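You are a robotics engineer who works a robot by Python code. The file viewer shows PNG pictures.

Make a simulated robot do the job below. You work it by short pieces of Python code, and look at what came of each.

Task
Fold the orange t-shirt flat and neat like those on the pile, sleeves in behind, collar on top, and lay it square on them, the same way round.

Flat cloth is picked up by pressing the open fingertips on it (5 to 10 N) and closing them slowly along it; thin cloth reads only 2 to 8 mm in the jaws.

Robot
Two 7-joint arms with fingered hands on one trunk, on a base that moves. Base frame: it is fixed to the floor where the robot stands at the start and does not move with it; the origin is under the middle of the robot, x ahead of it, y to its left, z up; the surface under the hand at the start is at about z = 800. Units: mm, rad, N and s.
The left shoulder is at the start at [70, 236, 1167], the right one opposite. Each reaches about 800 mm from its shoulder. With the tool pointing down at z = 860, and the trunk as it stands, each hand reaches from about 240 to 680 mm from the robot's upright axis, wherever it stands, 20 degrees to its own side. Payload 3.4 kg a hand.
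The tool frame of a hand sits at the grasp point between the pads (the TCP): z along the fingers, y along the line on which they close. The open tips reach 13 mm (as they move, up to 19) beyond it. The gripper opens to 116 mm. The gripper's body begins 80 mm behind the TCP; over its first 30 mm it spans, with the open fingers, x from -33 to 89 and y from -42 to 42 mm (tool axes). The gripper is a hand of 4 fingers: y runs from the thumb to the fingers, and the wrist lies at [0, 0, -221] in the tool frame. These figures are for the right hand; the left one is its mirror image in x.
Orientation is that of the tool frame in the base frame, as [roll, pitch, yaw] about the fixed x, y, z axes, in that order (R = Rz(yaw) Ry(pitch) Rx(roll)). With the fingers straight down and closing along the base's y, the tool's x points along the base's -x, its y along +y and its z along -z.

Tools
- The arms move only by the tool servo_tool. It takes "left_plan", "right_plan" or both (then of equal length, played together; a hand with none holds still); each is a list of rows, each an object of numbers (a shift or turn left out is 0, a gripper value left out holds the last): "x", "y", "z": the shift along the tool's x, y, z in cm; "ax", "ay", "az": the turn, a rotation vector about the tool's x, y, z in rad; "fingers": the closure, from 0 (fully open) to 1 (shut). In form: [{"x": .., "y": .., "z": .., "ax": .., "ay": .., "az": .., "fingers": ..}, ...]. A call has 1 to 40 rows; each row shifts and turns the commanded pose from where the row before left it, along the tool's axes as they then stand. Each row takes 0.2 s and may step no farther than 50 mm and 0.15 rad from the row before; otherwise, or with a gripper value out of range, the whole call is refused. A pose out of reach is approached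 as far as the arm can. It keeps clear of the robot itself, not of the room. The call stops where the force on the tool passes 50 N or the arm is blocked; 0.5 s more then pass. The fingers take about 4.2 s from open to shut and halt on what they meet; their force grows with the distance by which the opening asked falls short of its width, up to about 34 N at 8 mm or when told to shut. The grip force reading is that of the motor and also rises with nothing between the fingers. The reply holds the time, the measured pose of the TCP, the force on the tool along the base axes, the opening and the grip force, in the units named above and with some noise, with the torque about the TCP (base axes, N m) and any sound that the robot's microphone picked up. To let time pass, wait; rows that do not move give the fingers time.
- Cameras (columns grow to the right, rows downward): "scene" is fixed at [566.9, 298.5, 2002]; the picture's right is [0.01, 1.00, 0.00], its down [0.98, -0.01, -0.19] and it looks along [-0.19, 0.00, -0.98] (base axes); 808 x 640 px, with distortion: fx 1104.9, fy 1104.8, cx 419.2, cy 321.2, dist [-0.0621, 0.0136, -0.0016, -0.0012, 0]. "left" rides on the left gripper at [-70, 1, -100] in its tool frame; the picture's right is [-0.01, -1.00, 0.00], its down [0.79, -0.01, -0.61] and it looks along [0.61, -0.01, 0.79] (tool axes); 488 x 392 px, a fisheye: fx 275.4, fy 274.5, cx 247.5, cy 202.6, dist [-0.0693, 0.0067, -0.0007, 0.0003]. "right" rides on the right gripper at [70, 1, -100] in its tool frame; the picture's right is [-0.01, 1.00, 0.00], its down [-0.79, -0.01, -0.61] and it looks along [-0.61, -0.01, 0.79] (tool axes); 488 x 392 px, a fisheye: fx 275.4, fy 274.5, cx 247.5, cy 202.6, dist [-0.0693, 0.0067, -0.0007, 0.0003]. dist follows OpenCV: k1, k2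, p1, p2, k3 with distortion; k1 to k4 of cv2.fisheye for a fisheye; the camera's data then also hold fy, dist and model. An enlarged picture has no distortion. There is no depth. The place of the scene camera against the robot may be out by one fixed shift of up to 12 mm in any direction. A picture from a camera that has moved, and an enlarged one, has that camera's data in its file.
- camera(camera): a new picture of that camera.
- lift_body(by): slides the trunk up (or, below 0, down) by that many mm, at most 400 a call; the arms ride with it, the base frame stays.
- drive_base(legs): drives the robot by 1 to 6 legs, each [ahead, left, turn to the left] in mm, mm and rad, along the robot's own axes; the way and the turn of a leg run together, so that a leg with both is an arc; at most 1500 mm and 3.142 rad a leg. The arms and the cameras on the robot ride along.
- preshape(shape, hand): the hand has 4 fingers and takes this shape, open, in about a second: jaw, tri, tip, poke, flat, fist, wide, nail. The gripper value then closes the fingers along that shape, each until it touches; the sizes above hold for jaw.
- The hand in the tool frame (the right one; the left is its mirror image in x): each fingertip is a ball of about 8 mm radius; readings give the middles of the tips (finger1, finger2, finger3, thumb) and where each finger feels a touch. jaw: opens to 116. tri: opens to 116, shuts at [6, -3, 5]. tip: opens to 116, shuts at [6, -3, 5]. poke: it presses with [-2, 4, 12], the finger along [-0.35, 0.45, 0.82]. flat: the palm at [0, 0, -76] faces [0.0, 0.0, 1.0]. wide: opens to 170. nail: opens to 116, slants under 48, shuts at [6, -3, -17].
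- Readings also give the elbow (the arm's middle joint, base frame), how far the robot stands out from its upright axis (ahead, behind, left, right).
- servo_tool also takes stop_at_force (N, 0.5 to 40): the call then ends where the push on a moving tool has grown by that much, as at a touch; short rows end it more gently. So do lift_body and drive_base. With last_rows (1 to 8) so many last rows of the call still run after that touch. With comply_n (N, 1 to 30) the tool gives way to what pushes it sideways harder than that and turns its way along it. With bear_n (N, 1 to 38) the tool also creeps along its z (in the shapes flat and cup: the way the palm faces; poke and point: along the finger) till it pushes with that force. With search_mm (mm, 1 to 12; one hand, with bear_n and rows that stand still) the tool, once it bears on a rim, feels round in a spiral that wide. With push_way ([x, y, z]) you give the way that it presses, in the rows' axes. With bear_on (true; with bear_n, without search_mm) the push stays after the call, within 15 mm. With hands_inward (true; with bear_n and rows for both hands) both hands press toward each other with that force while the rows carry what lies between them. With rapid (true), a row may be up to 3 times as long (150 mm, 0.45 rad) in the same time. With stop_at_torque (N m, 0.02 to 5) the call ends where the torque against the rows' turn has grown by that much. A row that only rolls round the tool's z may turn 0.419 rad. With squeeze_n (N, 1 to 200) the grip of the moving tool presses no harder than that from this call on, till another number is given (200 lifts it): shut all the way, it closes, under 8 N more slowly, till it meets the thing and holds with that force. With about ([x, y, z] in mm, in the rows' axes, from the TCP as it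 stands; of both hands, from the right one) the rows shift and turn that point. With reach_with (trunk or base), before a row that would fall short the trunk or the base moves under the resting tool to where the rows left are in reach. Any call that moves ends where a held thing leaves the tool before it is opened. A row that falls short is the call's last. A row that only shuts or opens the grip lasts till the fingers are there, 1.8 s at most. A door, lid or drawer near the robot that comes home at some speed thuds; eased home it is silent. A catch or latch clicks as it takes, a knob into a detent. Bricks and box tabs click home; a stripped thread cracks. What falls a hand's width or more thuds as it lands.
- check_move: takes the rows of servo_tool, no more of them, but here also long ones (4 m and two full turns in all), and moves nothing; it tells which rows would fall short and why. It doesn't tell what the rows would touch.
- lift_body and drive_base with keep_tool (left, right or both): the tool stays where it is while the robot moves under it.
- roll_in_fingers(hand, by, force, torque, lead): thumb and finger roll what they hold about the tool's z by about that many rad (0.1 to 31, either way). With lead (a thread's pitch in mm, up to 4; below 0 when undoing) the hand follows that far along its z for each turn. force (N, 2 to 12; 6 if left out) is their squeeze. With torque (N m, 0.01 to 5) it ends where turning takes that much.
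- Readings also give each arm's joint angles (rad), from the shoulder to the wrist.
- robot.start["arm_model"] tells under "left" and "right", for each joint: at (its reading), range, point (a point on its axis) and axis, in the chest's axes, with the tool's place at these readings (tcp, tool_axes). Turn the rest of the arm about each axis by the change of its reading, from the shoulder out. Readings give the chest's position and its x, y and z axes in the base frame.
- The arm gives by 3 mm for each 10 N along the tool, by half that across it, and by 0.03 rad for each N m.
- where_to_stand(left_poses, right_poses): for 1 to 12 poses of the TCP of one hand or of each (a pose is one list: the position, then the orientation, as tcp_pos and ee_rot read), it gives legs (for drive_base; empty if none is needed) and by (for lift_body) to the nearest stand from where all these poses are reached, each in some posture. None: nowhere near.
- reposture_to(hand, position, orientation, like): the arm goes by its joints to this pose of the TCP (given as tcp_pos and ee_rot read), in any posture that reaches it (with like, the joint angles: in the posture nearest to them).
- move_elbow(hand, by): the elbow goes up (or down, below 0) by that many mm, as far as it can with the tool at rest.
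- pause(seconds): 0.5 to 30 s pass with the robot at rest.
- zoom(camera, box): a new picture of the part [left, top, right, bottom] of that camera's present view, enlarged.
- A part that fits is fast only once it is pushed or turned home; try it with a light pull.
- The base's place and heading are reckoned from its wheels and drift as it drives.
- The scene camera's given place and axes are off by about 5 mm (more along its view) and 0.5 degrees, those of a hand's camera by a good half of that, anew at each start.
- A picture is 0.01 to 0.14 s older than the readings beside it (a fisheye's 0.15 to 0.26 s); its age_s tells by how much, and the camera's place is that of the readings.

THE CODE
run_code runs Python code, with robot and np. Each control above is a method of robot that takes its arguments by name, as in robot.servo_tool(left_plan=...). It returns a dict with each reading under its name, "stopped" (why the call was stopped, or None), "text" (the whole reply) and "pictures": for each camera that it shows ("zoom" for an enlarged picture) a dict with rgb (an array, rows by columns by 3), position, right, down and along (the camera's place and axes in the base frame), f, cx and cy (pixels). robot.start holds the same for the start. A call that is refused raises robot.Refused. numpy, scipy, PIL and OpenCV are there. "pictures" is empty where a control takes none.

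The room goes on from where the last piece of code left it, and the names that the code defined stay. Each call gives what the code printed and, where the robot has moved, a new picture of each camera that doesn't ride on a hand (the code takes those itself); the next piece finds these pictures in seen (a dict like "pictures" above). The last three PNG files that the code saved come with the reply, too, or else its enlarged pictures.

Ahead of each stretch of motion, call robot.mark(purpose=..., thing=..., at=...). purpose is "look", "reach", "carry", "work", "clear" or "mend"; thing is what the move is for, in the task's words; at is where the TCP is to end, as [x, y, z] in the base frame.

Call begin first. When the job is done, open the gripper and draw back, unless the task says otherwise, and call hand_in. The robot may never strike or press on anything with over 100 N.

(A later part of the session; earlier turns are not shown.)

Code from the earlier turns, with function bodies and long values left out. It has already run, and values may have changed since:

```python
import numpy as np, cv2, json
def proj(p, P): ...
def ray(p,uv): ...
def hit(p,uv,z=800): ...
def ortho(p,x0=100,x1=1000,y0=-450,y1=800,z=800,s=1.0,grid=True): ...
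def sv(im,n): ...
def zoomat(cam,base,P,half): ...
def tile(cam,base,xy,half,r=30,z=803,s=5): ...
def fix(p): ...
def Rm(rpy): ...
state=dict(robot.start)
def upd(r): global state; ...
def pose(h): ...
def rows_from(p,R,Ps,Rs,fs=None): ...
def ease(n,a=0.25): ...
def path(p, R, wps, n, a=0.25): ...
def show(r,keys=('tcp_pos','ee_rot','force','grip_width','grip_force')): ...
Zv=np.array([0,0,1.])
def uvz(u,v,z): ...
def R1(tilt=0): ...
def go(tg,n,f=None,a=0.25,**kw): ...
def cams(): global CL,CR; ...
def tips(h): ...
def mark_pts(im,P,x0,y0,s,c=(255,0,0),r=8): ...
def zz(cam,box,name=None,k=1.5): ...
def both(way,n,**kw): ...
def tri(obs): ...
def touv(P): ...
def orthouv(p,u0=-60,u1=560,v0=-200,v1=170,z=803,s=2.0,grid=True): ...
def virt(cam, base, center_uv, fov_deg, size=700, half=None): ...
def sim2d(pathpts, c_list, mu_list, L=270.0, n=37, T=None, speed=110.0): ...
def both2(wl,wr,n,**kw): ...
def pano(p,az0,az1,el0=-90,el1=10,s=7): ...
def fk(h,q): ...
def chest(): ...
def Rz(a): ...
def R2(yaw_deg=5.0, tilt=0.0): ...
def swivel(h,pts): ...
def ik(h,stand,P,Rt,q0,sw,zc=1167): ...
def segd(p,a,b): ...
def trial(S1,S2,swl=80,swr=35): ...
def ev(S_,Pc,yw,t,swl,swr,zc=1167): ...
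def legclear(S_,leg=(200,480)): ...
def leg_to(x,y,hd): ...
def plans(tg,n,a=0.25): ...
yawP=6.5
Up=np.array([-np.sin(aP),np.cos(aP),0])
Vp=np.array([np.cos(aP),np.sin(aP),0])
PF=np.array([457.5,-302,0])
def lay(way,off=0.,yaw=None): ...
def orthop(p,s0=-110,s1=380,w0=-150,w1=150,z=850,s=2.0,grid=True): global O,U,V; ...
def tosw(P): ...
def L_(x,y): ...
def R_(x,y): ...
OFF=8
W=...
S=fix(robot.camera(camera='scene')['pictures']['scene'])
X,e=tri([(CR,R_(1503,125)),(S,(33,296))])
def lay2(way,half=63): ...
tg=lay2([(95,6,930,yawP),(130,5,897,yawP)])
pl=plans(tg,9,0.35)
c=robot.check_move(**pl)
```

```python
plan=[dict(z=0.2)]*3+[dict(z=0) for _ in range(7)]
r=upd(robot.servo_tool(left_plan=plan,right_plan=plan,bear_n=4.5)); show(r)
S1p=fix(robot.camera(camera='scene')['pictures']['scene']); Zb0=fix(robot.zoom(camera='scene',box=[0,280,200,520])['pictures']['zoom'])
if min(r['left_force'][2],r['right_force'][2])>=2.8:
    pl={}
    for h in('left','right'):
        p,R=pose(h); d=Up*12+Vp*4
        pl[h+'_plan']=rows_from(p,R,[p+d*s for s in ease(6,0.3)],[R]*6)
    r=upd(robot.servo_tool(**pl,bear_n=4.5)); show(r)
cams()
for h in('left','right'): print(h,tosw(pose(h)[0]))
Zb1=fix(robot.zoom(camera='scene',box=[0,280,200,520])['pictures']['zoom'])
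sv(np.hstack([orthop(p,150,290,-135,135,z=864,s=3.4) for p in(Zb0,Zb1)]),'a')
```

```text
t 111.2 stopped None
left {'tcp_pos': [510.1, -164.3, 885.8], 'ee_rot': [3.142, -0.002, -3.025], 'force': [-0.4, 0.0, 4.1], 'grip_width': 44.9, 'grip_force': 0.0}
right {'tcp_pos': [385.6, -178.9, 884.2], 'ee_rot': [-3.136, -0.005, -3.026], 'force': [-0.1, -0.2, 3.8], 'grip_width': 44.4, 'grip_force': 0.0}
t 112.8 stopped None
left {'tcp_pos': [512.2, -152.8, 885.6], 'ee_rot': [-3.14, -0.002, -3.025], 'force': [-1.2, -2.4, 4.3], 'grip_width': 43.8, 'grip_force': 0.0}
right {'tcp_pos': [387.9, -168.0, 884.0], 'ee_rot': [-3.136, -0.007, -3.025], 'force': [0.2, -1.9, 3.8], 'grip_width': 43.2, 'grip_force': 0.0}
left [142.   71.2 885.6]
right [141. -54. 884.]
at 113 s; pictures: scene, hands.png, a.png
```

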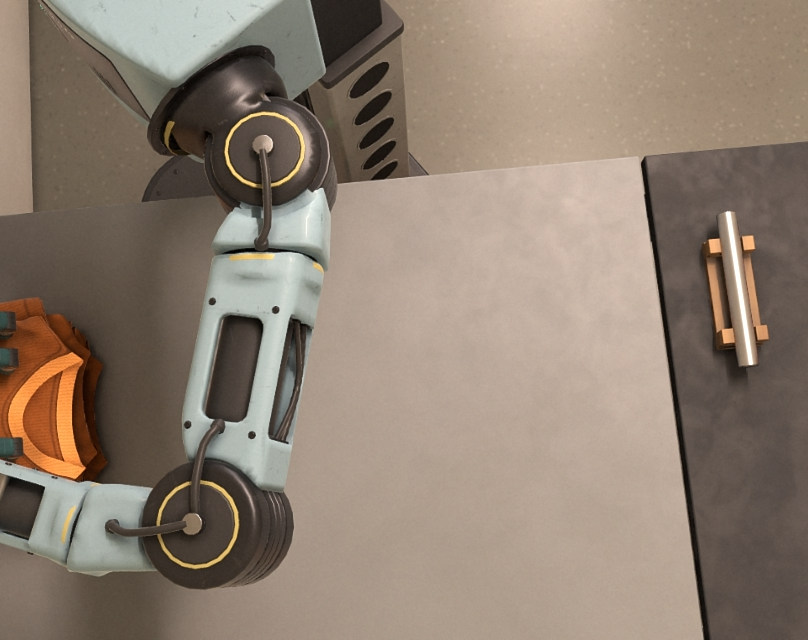

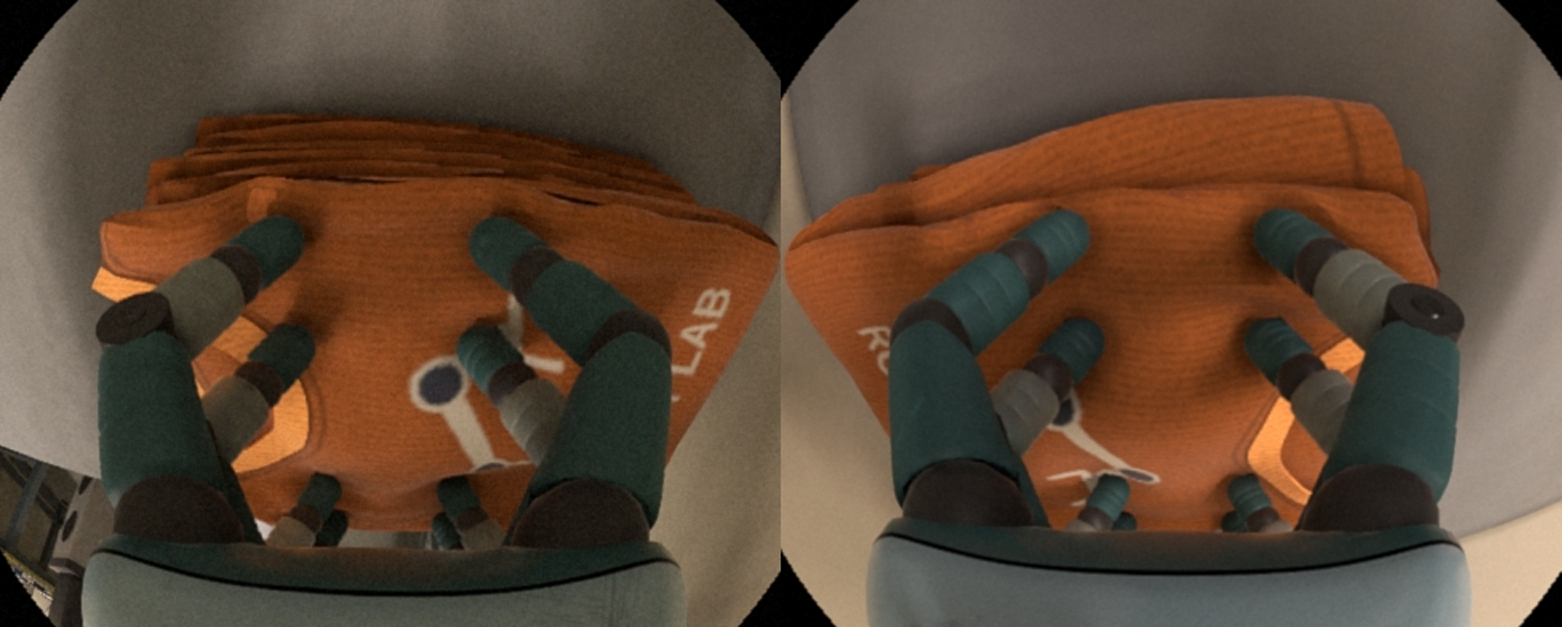

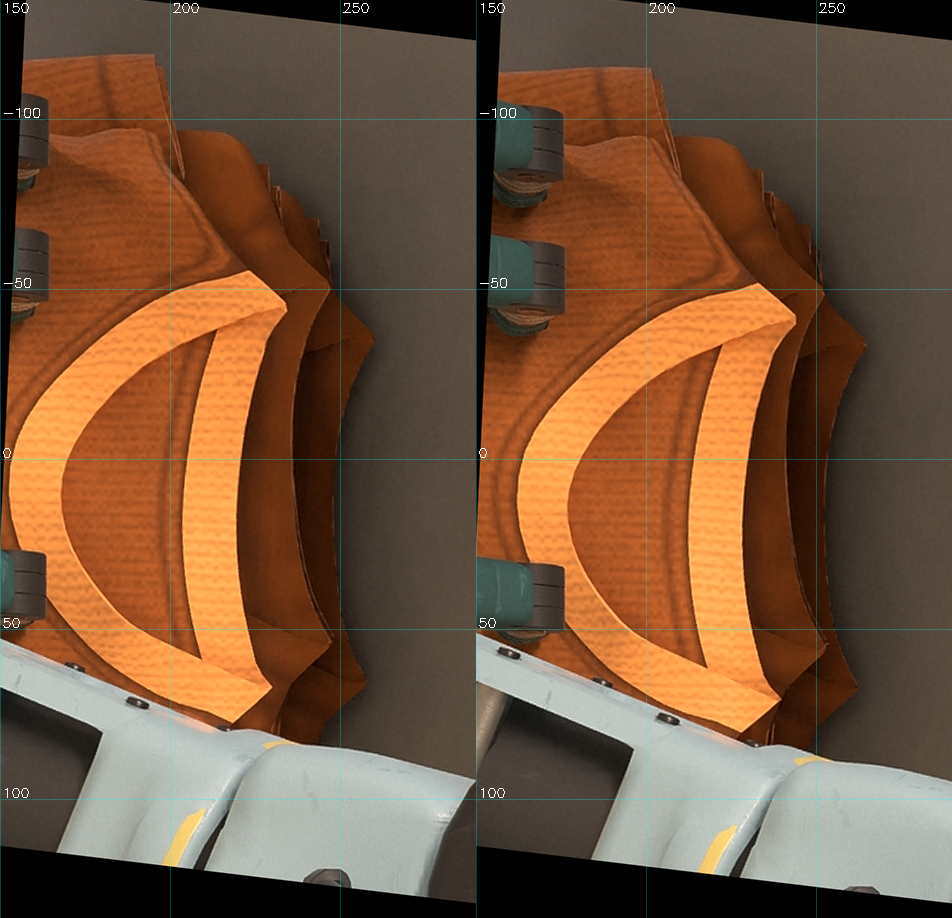

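```python
tg=lay2([(142,8,915,yawP),(175,8,990,yawP),(290,8,1070,yawP)],half=65)
pl=plans(tg,16,0.35); c=robot.check_move(**pl); print(c['text'])
if c['text'].startswith('every row'):
    robot.mark(purpose='clear',thing='orange t-shirt',at=tg['right'][-1][0].tolist())
    r=go(tg,16,a=0.35,f=[None]*4+[0.0]*12); show(r); cams()
    Zl=robot.zoom(camera='left',box=[255,20,460,215])['pictures']['zoom']
    Zr=robot.zoom(camera='right',box=[35,25,235,215])['pictures']['zoom']
    sv(np.vstack([orthop(Zl,-60,290,-140,135,z=875,s=2.2),orthop(Zr,-60,290,-140,135,z=875,s=2.2)]),'a')
    sv(np.hstack([virt('left',CL,(355,115),44,750),virt('right',CR,(135,115),44,750)]),'b')
```

```text
every row is in reach
left fingertips at the last pose, as now bent (base frame): [[513.0, 26.0, 1064.0], [475.0, 22.0, 1064.0], [482.0, -38.0, 1064.0], [519.0, -34.0, 1064.0]]
right fingertips at the last pose, as now bent (base frame): [[346.0, 8.0, 1064.0], [384.0, 12.0, 1065.0], [390.0, -48.0, 1065.0], [353.0, -52.0, 1063.0]]
t 117.0 stopped None
left {'tcp_pos': [497.4, -5.6, 1069.3], 'ee_rot': [3.136, 0.002, -3.033], 'force': [0.6, -0.3, 0.2], 'grip_width': 115.8, 'grip_force': 0.0}
right {'tcp_pos': [368.3, -19.8, 1068.9], 'ee_rot': [3.14, 0.002, -3.033], 'force': [0.2, -0.2, -0.1], 'grip_width': 115.0, 'grip_force': 0.0}
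at 117 s; pictures: scene, hands.png, a.png, b.png
```

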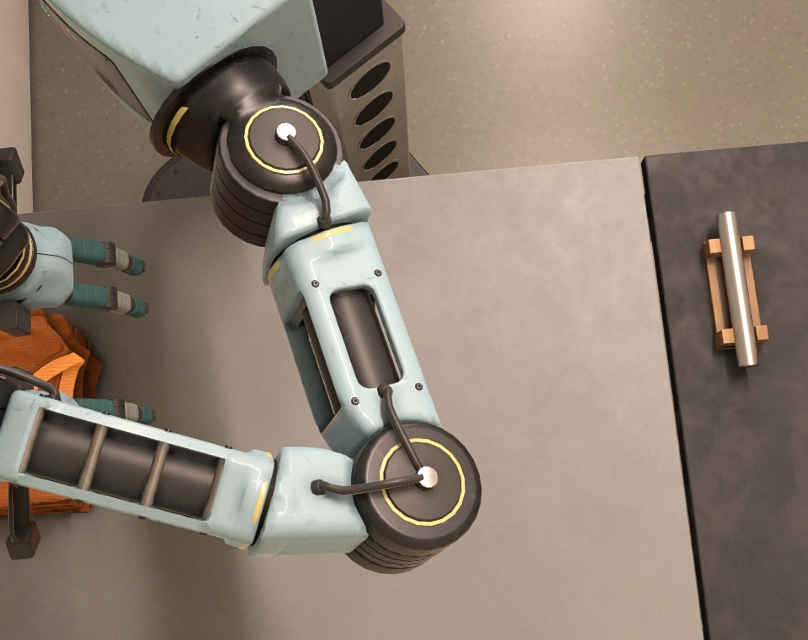

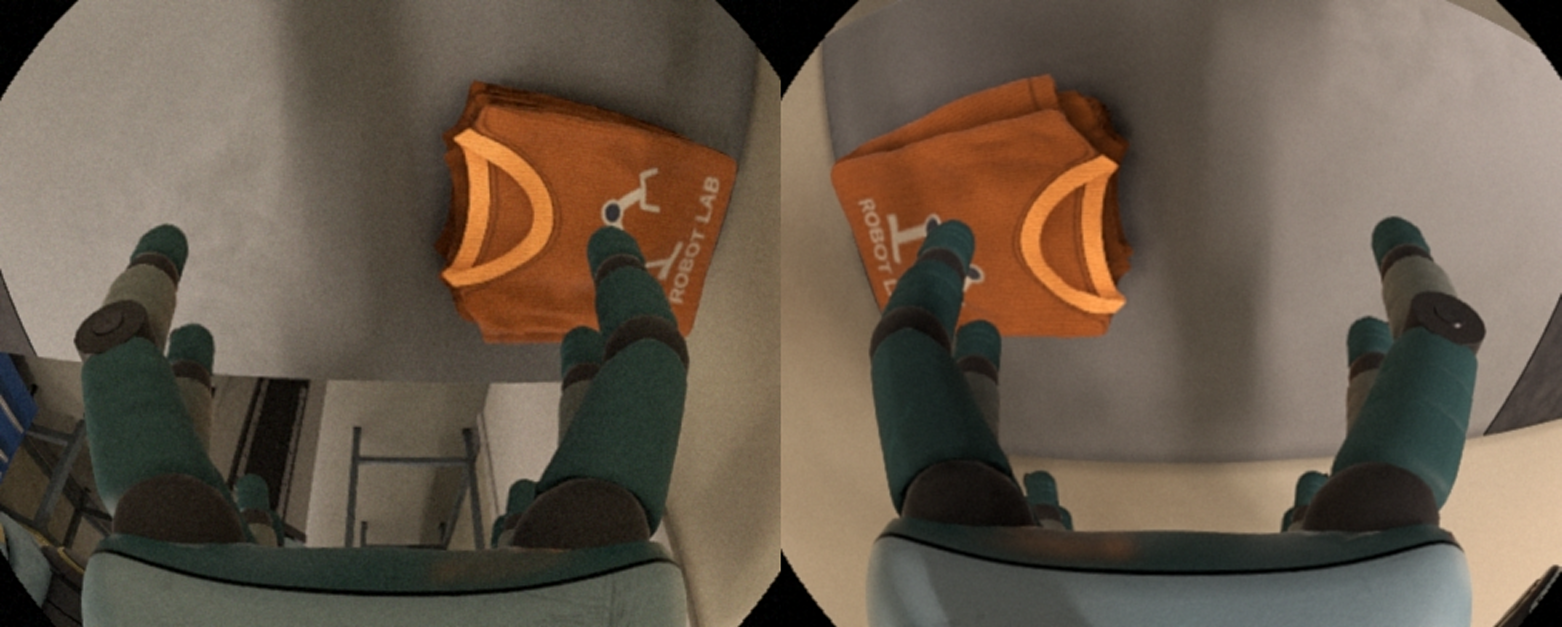

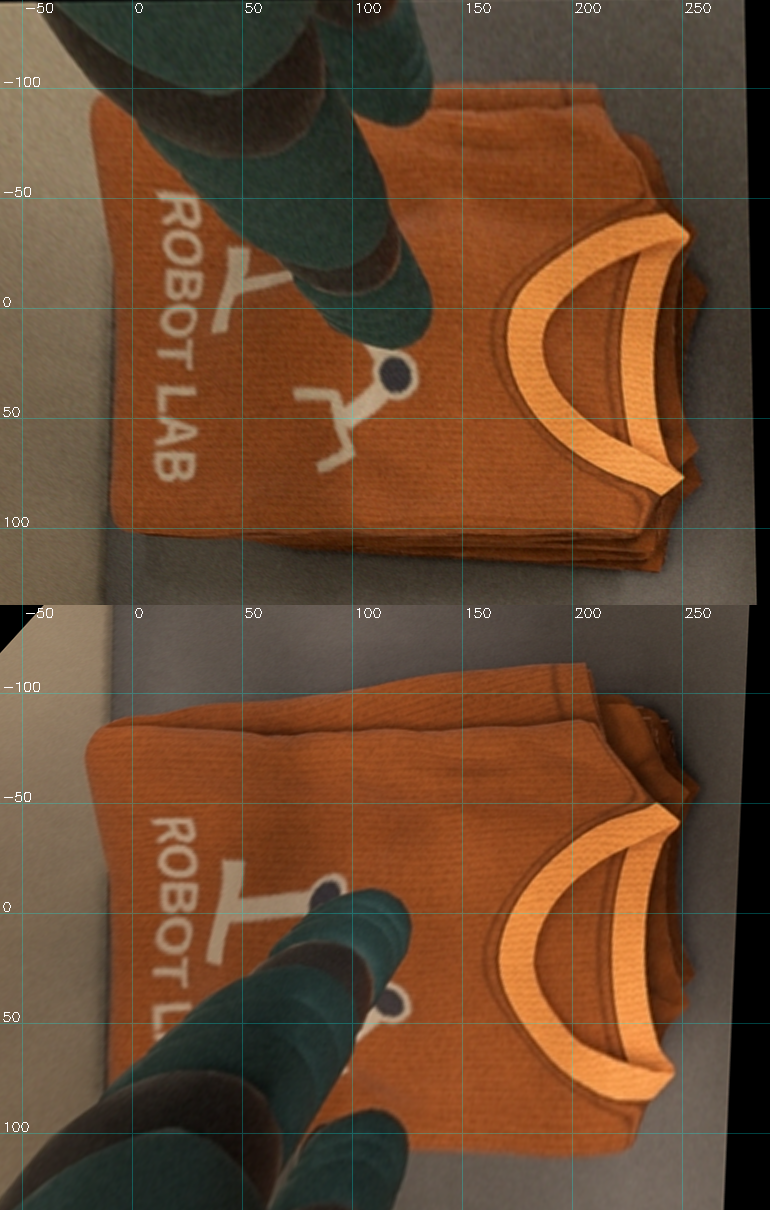

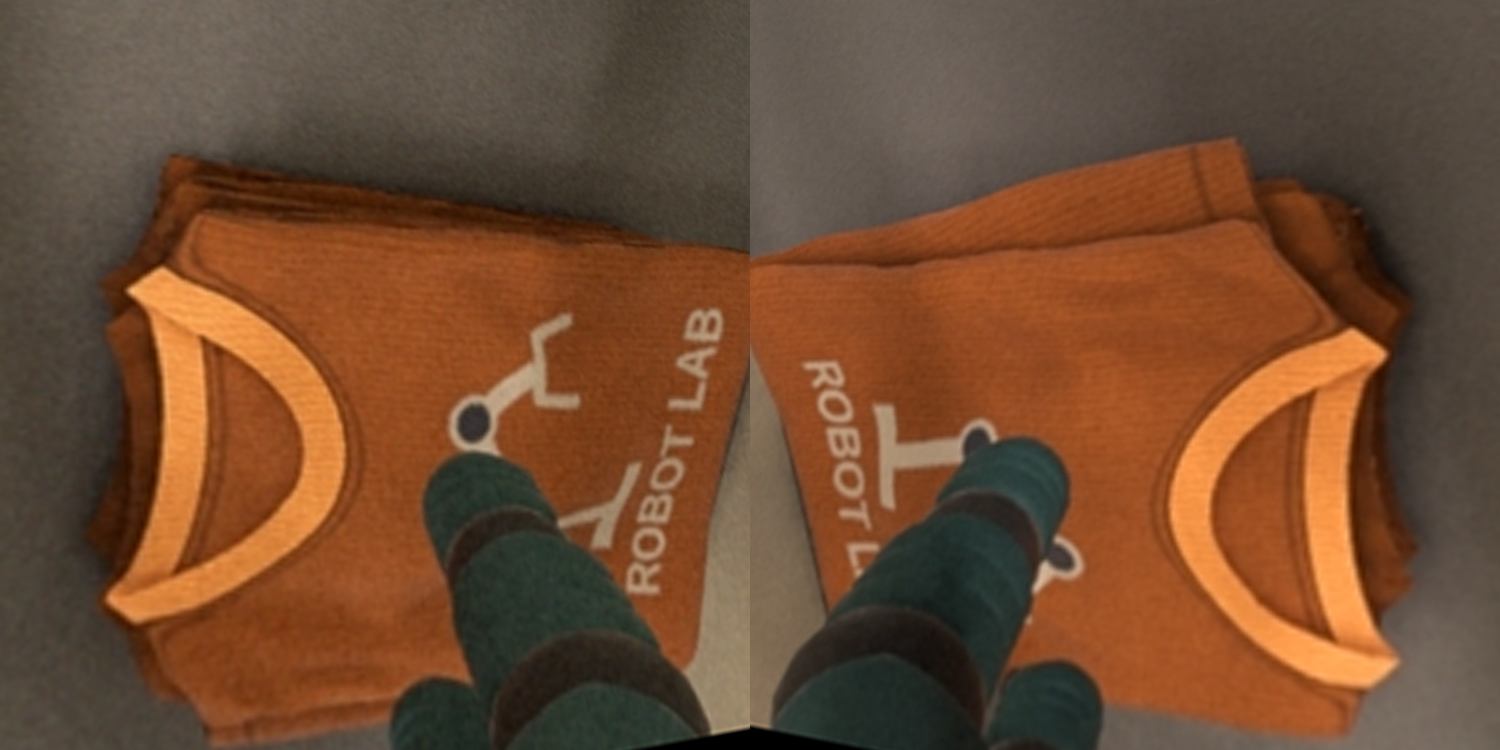

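Request:
hand_in()

```text
Handed in.
```

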